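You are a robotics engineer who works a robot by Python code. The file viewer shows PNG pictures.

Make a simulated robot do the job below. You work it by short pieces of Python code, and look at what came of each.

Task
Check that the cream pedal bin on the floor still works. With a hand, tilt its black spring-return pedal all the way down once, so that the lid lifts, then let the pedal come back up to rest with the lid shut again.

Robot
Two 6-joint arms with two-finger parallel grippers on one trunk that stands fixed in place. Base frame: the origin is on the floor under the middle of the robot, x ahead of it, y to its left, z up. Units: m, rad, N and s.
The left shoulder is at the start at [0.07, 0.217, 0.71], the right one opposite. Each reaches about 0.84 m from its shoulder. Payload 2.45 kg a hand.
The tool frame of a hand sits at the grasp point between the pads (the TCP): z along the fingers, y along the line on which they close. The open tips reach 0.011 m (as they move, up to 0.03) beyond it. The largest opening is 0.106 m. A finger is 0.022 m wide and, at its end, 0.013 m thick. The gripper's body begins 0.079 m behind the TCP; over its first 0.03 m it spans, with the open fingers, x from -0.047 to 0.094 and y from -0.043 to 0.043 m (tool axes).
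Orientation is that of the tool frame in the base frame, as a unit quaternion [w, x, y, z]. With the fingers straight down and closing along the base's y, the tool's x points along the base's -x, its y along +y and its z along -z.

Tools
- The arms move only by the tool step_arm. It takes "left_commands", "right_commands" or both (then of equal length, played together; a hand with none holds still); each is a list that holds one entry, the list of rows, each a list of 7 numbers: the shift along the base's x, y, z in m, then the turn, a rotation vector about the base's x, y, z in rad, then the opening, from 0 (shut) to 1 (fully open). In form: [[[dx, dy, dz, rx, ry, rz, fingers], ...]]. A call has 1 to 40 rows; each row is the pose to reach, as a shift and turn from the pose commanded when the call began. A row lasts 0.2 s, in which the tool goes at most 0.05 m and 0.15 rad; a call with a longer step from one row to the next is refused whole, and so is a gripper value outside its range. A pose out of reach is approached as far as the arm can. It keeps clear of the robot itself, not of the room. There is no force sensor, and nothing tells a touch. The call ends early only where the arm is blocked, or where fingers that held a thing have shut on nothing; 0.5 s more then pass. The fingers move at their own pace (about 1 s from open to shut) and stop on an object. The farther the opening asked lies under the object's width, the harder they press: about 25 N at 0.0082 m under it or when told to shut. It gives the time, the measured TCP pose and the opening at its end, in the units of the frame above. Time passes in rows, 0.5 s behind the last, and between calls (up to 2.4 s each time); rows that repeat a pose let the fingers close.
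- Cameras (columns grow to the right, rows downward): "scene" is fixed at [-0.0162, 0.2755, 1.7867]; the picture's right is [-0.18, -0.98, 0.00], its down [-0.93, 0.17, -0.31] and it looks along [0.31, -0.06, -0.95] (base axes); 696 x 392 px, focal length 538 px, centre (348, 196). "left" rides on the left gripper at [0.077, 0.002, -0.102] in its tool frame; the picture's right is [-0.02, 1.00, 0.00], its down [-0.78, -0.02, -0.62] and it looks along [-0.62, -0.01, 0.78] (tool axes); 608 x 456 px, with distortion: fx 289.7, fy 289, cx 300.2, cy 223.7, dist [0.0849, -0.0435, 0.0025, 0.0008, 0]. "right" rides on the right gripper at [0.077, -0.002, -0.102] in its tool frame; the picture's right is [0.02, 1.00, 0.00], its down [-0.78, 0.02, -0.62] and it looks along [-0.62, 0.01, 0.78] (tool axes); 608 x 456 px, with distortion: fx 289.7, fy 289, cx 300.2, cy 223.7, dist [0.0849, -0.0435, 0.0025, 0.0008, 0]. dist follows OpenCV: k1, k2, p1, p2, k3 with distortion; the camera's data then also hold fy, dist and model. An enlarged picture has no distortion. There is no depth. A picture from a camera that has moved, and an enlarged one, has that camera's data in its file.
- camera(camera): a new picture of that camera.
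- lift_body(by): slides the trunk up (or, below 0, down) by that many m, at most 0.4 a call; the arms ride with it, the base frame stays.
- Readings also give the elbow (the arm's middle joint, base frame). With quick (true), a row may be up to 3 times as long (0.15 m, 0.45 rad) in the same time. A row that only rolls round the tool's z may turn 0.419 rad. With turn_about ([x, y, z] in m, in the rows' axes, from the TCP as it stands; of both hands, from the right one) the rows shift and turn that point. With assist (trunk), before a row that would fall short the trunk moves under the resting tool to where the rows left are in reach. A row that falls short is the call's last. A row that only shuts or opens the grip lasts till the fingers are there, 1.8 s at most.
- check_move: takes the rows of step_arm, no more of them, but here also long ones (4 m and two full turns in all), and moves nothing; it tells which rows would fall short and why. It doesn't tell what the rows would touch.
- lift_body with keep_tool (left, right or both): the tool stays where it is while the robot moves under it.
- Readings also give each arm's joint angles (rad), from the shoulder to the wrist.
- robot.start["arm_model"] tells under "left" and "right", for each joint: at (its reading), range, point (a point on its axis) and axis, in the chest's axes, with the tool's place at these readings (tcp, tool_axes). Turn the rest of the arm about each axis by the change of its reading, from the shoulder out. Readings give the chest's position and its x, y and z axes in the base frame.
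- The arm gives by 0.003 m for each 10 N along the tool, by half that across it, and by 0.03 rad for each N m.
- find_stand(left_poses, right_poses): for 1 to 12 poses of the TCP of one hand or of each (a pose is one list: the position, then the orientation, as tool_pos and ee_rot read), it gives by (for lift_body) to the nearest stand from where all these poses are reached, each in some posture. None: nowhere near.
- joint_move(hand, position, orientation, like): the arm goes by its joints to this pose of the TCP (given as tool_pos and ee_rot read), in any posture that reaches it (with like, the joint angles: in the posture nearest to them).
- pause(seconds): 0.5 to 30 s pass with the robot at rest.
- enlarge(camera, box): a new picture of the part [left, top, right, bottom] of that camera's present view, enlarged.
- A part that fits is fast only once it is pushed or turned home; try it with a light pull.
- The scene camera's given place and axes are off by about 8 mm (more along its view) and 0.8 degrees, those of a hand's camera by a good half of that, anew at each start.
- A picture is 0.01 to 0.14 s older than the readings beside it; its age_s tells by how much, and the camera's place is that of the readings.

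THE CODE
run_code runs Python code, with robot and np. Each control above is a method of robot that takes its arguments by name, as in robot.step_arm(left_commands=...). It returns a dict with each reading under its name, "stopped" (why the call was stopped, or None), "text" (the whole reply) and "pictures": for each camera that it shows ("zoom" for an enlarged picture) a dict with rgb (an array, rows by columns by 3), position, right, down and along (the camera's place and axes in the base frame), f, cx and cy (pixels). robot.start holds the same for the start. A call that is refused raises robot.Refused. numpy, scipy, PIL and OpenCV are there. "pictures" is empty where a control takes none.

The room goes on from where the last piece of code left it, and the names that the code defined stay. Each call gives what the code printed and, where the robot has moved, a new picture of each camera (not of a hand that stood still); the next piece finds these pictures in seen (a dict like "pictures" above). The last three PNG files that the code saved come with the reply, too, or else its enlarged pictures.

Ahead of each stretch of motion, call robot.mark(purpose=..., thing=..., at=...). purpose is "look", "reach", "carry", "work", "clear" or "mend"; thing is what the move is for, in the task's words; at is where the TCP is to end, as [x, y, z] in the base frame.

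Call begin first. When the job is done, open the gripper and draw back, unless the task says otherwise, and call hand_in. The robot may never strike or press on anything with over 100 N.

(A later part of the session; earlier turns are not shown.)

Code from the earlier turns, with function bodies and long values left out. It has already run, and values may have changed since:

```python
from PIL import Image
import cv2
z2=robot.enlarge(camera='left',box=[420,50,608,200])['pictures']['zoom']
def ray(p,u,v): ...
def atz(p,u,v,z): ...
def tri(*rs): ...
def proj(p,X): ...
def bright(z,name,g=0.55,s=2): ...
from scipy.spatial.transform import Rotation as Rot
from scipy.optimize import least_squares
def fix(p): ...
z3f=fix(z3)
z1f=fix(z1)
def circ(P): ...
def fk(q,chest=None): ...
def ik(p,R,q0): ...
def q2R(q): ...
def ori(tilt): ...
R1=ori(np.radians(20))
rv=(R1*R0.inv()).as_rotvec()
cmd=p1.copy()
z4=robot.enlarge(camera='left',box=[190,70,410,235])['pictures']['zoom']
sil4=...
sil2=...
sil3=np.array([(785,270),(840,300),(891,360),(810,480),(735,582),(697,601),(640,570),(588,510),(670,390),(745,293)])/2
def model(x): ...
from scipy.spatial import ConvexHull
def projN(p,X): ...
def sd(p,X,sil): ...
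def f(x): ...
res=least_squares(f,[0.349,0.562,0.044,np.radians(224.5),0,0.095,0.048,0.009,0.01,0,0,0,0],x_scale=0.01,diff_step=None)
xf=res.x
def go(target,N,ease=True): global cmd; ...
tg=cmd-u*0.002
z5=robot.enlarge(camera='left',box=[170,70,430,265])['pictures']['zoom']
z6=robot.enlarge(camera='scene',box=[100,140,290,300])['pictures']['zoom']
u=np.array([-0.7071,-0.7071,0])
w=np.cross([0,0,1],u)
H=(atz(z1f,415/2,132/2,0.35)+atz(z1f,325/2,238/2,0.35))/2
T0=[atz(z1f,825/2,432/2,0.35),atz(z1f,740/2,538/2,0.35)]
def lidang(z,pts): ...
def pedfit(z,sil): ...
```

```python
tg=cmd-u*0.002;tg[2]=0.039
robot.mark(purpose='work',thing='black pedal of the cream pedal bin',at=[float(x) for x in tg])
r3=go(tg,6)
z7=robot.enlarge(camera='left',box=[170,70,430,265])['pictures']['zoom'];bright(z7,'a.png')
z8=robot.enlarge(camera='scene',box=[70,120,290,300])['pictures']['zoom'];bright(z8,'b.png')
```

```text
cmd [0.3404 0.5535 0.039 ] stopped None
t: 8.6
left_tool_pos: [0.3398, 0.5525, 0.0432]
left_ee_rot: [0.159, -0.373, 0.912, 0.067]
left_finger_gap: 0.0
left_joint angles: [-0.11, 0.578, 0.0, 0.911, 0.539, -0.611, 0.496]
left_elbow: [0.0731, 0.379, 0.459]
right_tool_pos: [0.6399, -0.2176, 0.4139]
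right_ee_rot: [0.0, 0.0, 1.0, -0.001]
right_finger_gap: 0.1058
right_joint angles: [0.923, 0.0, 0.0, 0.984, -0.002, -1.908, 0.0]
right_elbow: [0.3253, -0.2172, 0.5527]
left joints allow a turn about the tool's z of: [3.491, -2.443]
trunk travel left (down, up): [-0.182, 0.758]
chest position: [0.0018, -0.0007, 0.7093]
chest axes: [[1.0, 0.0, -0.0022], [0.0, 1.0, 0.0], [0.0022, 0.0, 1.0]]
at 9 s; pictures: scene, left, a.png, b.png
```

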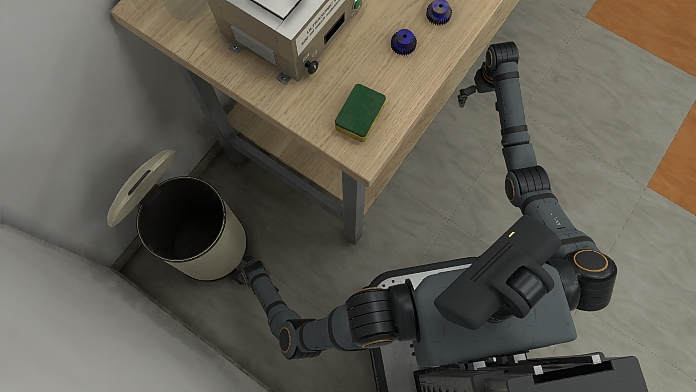

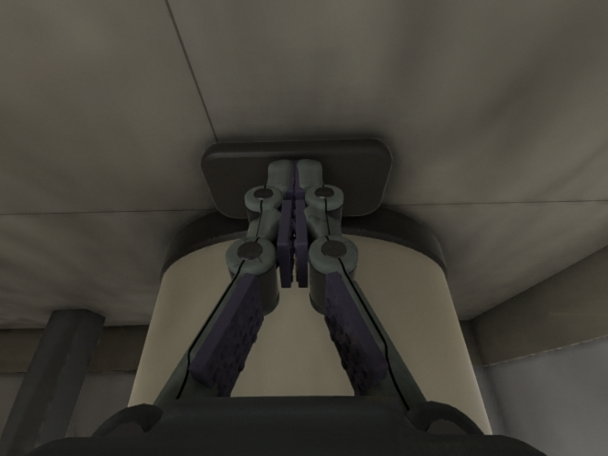

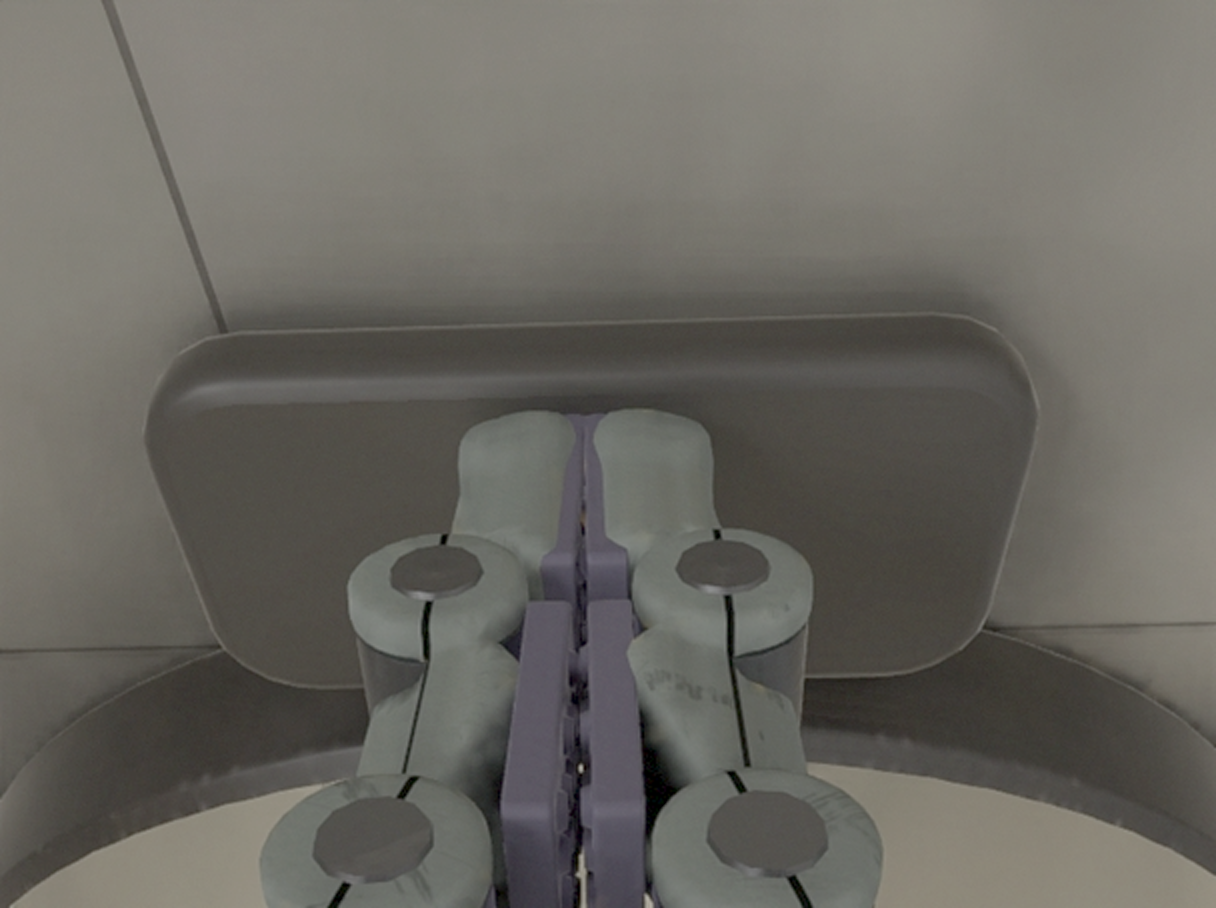

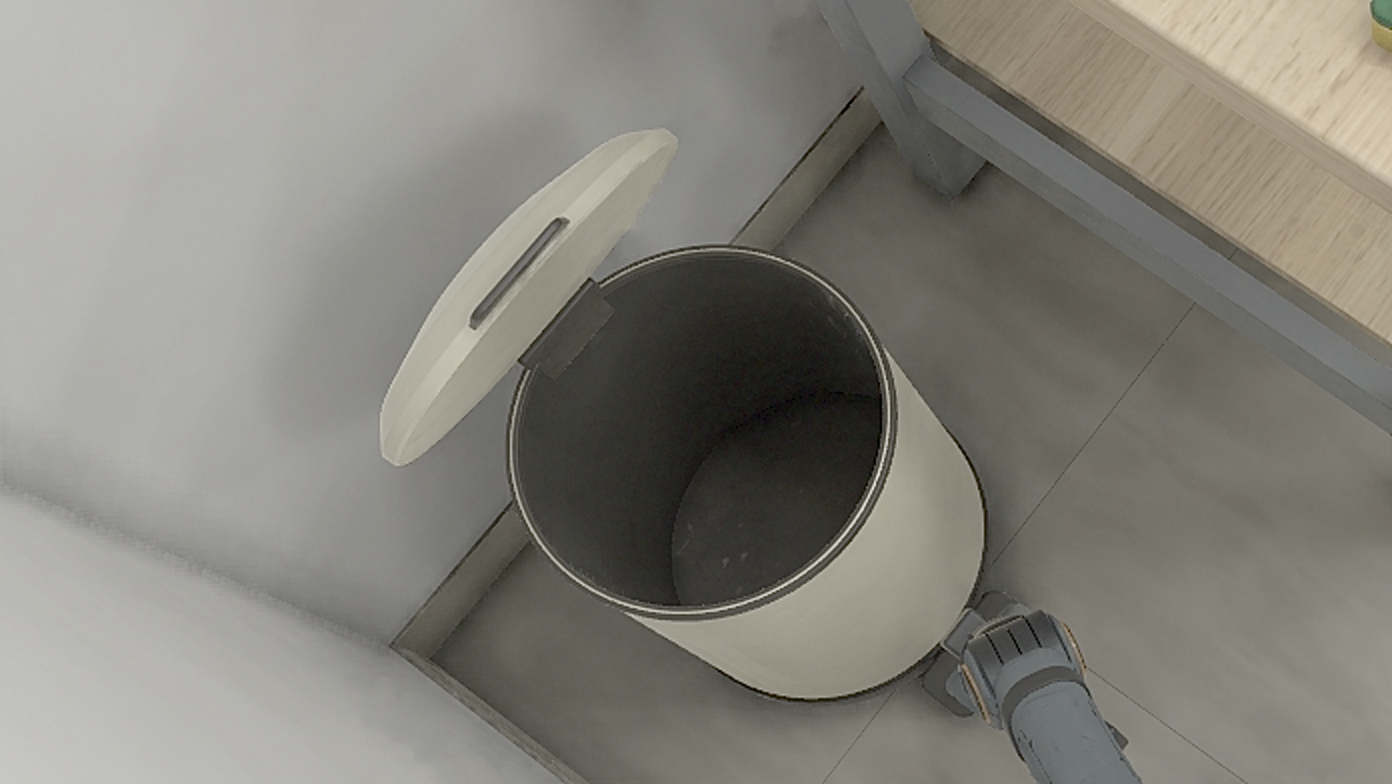

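```python
print(lidang(z8,[(557,222),(475,320)]))
print(pedfit(z7,[(228,332),(600,321),(930,312),(1000,333),(1039,410),(1012,530),(985,628),(900,675),(820,678),(330,688),(255,672),(220,645),(190,570),(145,435),(178,355)]))
```

```text
(array([69.186]), array([-0.9855,  1.7142,  0.0293, -0.4343]))
(array([0.3514, 0.5608, 0.0143]), np.float64(12.690177642474513), np.float64(1.1488857409345679), 'lowest', np.float64(0.0024656615748893766))
at 9 s; pictures: none, as the robot has not moved
```

```python
tg=cmd-u*0.0007;tg[2]=0.0325
robot.mark(purpose='work',thing='black pedal of the cream pedal bin',at=[float(x) for x in tg])
r4=go(tg,3)
z9=robot.enlarge(camera='left',box=[170,70,430,265])['pictures']['zoom'];bright(z9,'a.png')
z10=robot.enlarge(camera='scene',box=[70,120,290,300])['pictures']['zoom'];bright(z10,'b.png')
```

```text
cmd [0.3409 0.554  0.0325] stopped None
t: 9.4
left_tool_pos: [0.34, 0.5526, 0.0429]
left_ee_rot: [0.157, -0.373, 0.912, 0.066]
left_finger_gap: 0.0
left_joint angles: [-0.094, 0.574, 0.0, 0.89, 0.546, -0.613, 0.478]
left_elbow: [0.0773, 0.3791, 0.4575]
right_tool_pos: [0.6396, -0.2171, 0.413]
right_ee_rot: [0.0, 0.0, 1.0, 0.001]
right_finger_gap: 0.1058
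right_joint angles: [0.923, 0.0, 0.0, 0.981, -0.002, -1.904, 0.0]
right_elbow: [0.3253, -0.2172, 0.5527]
left joints allow a turn about the tool's z of: [3.491, -2.443]
trunk travel left (down, up): [-0.182, 0.758]
chest position: [0.0, -0.0005, 0.7107]
chest axes: [[1.0, 0.0002, -0.001], [-0.0002, 1.0, 0.002], [0.001, -0.002, 1.0]]
at 9 s; pictures: scene, a.png, b.png
```

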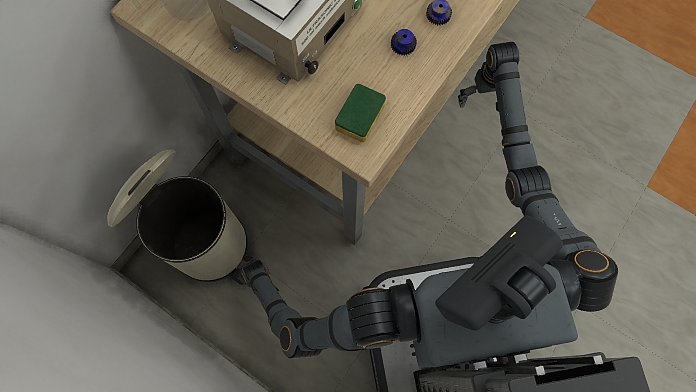

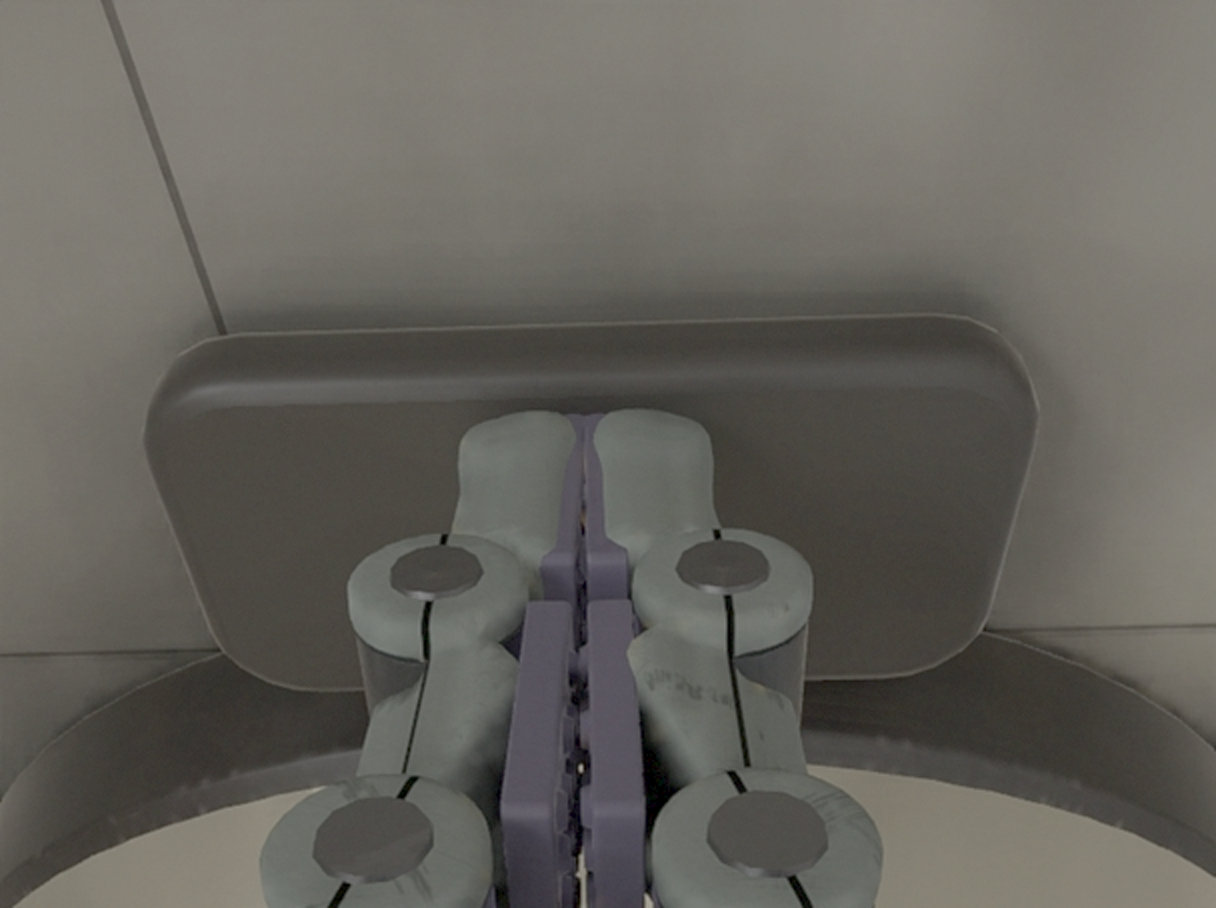

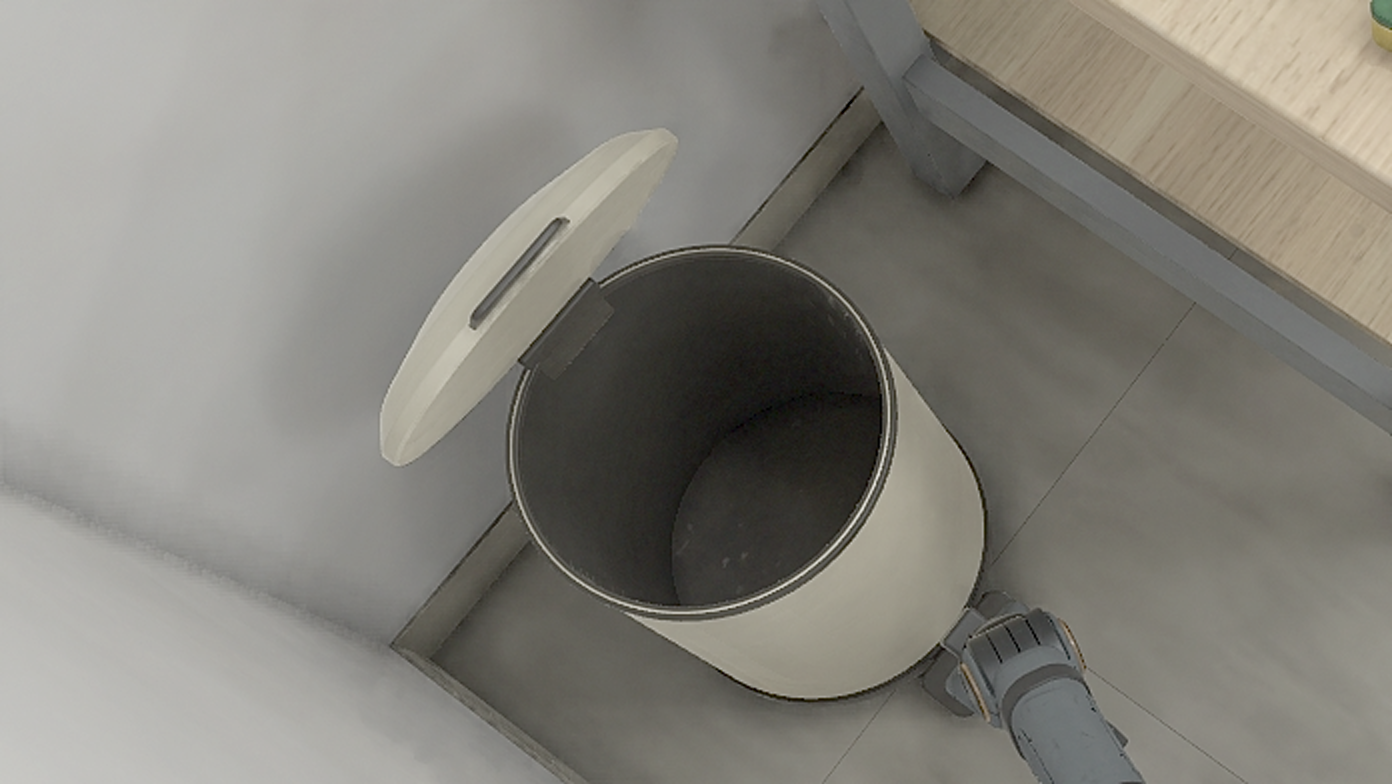

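```python
from scipy.interpolate import PchipInterpolator
end=np.array([0.324,0.465,0.155])
keys=[0,2,10,12,20]
K=np.array([cmd,[0.3403,0.5534,0.041],[0.3380,0.5510,0.076],[0.3372,0.548,0.092],end])
from scipy.interpolate import CubicHermiteSpline
dK=PchipInterpolator(keys,K).derivative()(keys);dK[-1]=0
sp=CubicHermiteSpline(keys,K,dK)
rows=[];q=np.array(r4['left_joint angles']);wall=[]
for i in range(1,21):
    t=np.clip((i-12)/8,0,1);s=3*t*t-2*t**3
    p=sp(i);dr=-rv*0.48*s
    rows.append([*map(float,p-cmd),*map(float,dr),float(np.clip((i-13)/6,0,1))])
    q,e=ik(p,(Rot.from_rotvec(dr)*R1).as_matrix(),q);P=fk(q)[2];wall.append((0.57-(P[3][1]-P[3][0]))/1.414)
ck=robot.check_move(left_commands=[rows])['text'];print(ck,min(wall))
assert min(wall)>0.08 and 'every row' in ck
robot.mark(purpose='clear',thing='black pedal of the cream pedal bin',at=[float(x) for x in end])
r5=robot.step_arm(left_commands=[rows]);print(r5['stopped'],r5['text'])
Lc=robot.camera(camera='left')['pictures']['left'];c=proj(Lc,xf[:3]);print(c)
z11=robot.enlarge(camera='left',box=[int(c[0]-110),int(max(0,c[1]-82)),int(min(608,c[0]+110)),int(c[1]+83)])['pictures']['zoom']
im=cv2.resize((255*(z11['rgb']/255.)**0.55).astype(np.uint8),None,fx=2,fy=2)
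Q=projN(z11,model(xf));Q=Q[ConvexHull(Q).vertices]
cv2.polylines(im,[np.int32(Q*2)],True,(255,0,0),1);Image.fromarray(im).save('a.png')
z12=robot.enlarge(camera='scene',box=[120,160,290,300])['pictures']['zoom'];bright(z12,'b.png')
```

```text
every row is in reach 0.09603518847582458
None t: 13.9
left_tool_pos: [0.3257, 0.4657, 0.1561]
left_ee_rot: [0.086, -0.197, 0.976, 0.035]
left_finger_gap: 0.1061
left_joint angles: [-0.485, 0.859, 0.0, 1.66, 0.689, -0.998, 0.539]
left_elbow: [0.0068, 0.441, 0.5208]
right_tool_pos: [0.6404, -0.2169, 0.4135]
right_ee_rot: [-0.001, 0.0, 1.0, 0.0]
right_finger_gap: 0.1058
right_joint angles: [0.923, 0.0, 0.0, 0.984, -0.002, -1.908, 0.0]
right_elbow: [0.3253, -0.2172, 0.5527]
left joints allow a turn about the tool's z of: [3.491, -2.443]
trunk travel left (down, up): [-0.182, 0.758]
chest position: [0.0025, 0.0007, 0.7086]
chest axes: [[1.0, 0.0, -0.0026], [0.0, 1.0, -0.001], [0.0026, 0.001, 1.0]]
[385.8631 160.3512]
at 14 s; pictures: scene, left, a.png, b.png
```

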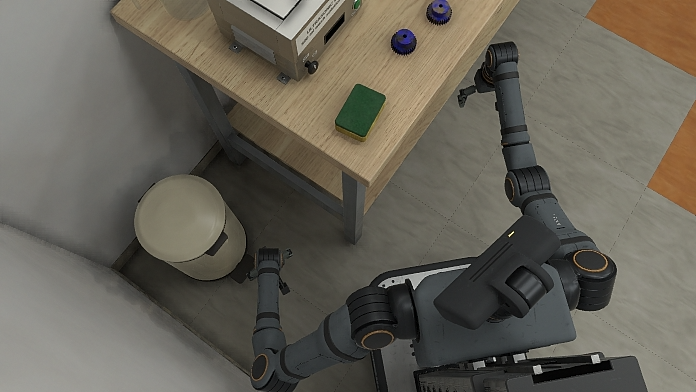

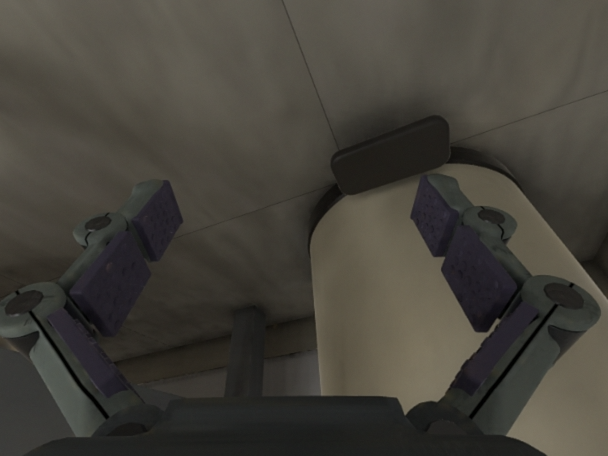

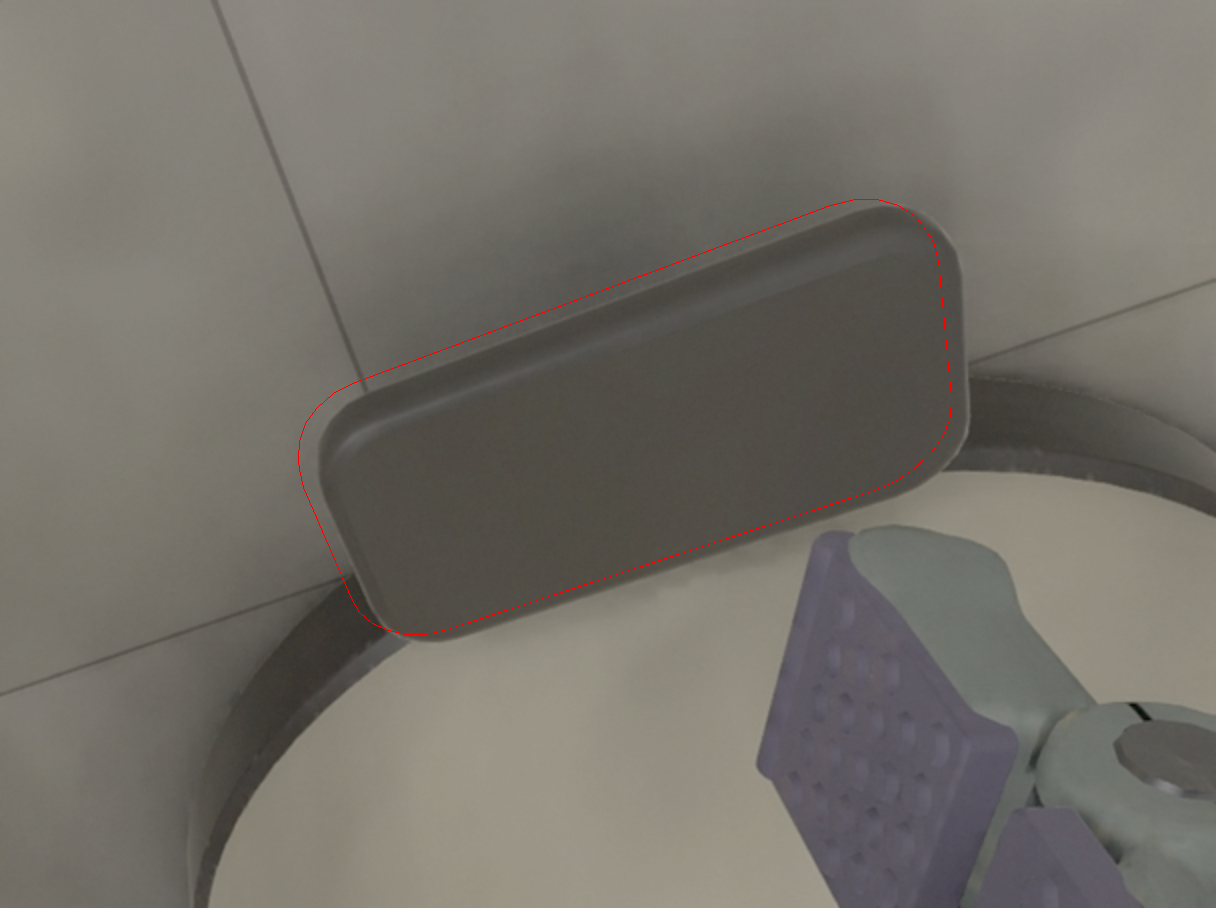

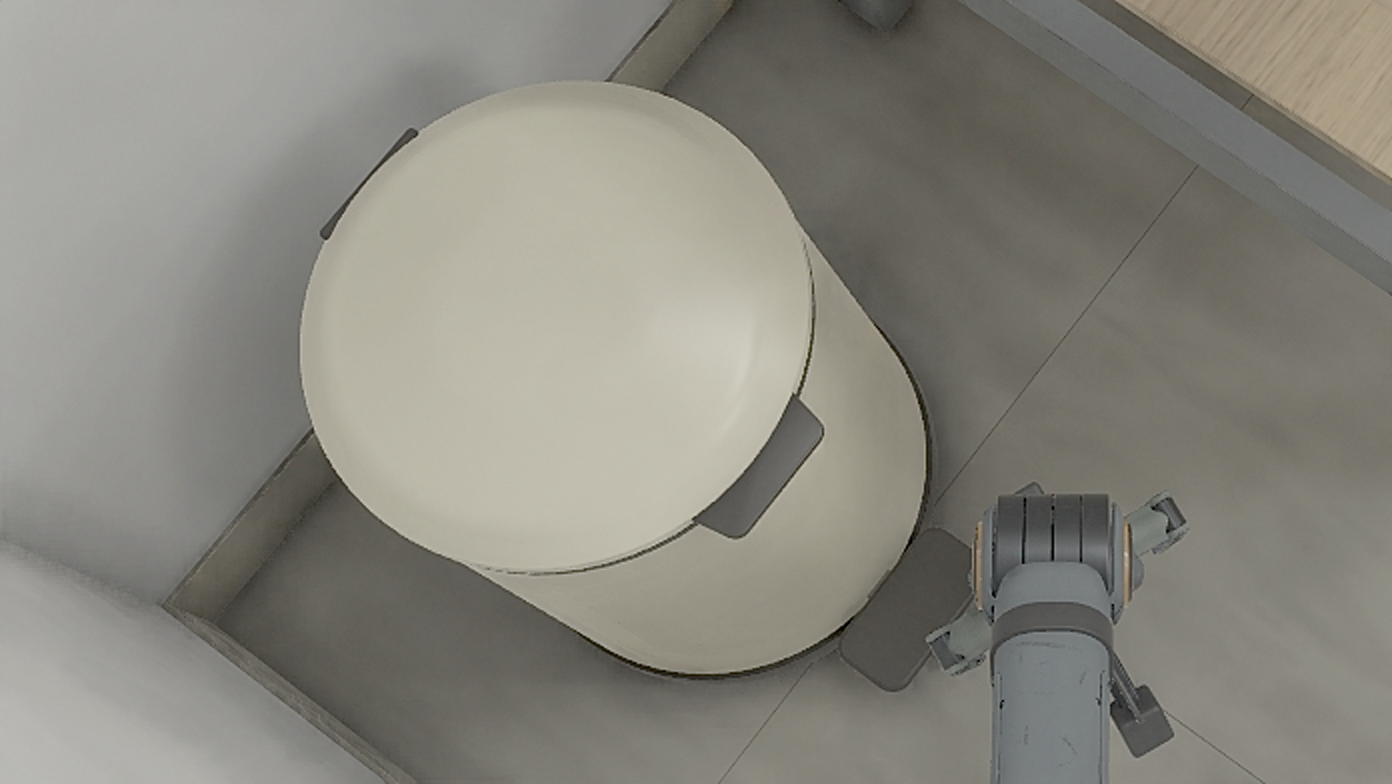

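Request:
hand_in()

```text
Handed in.
```

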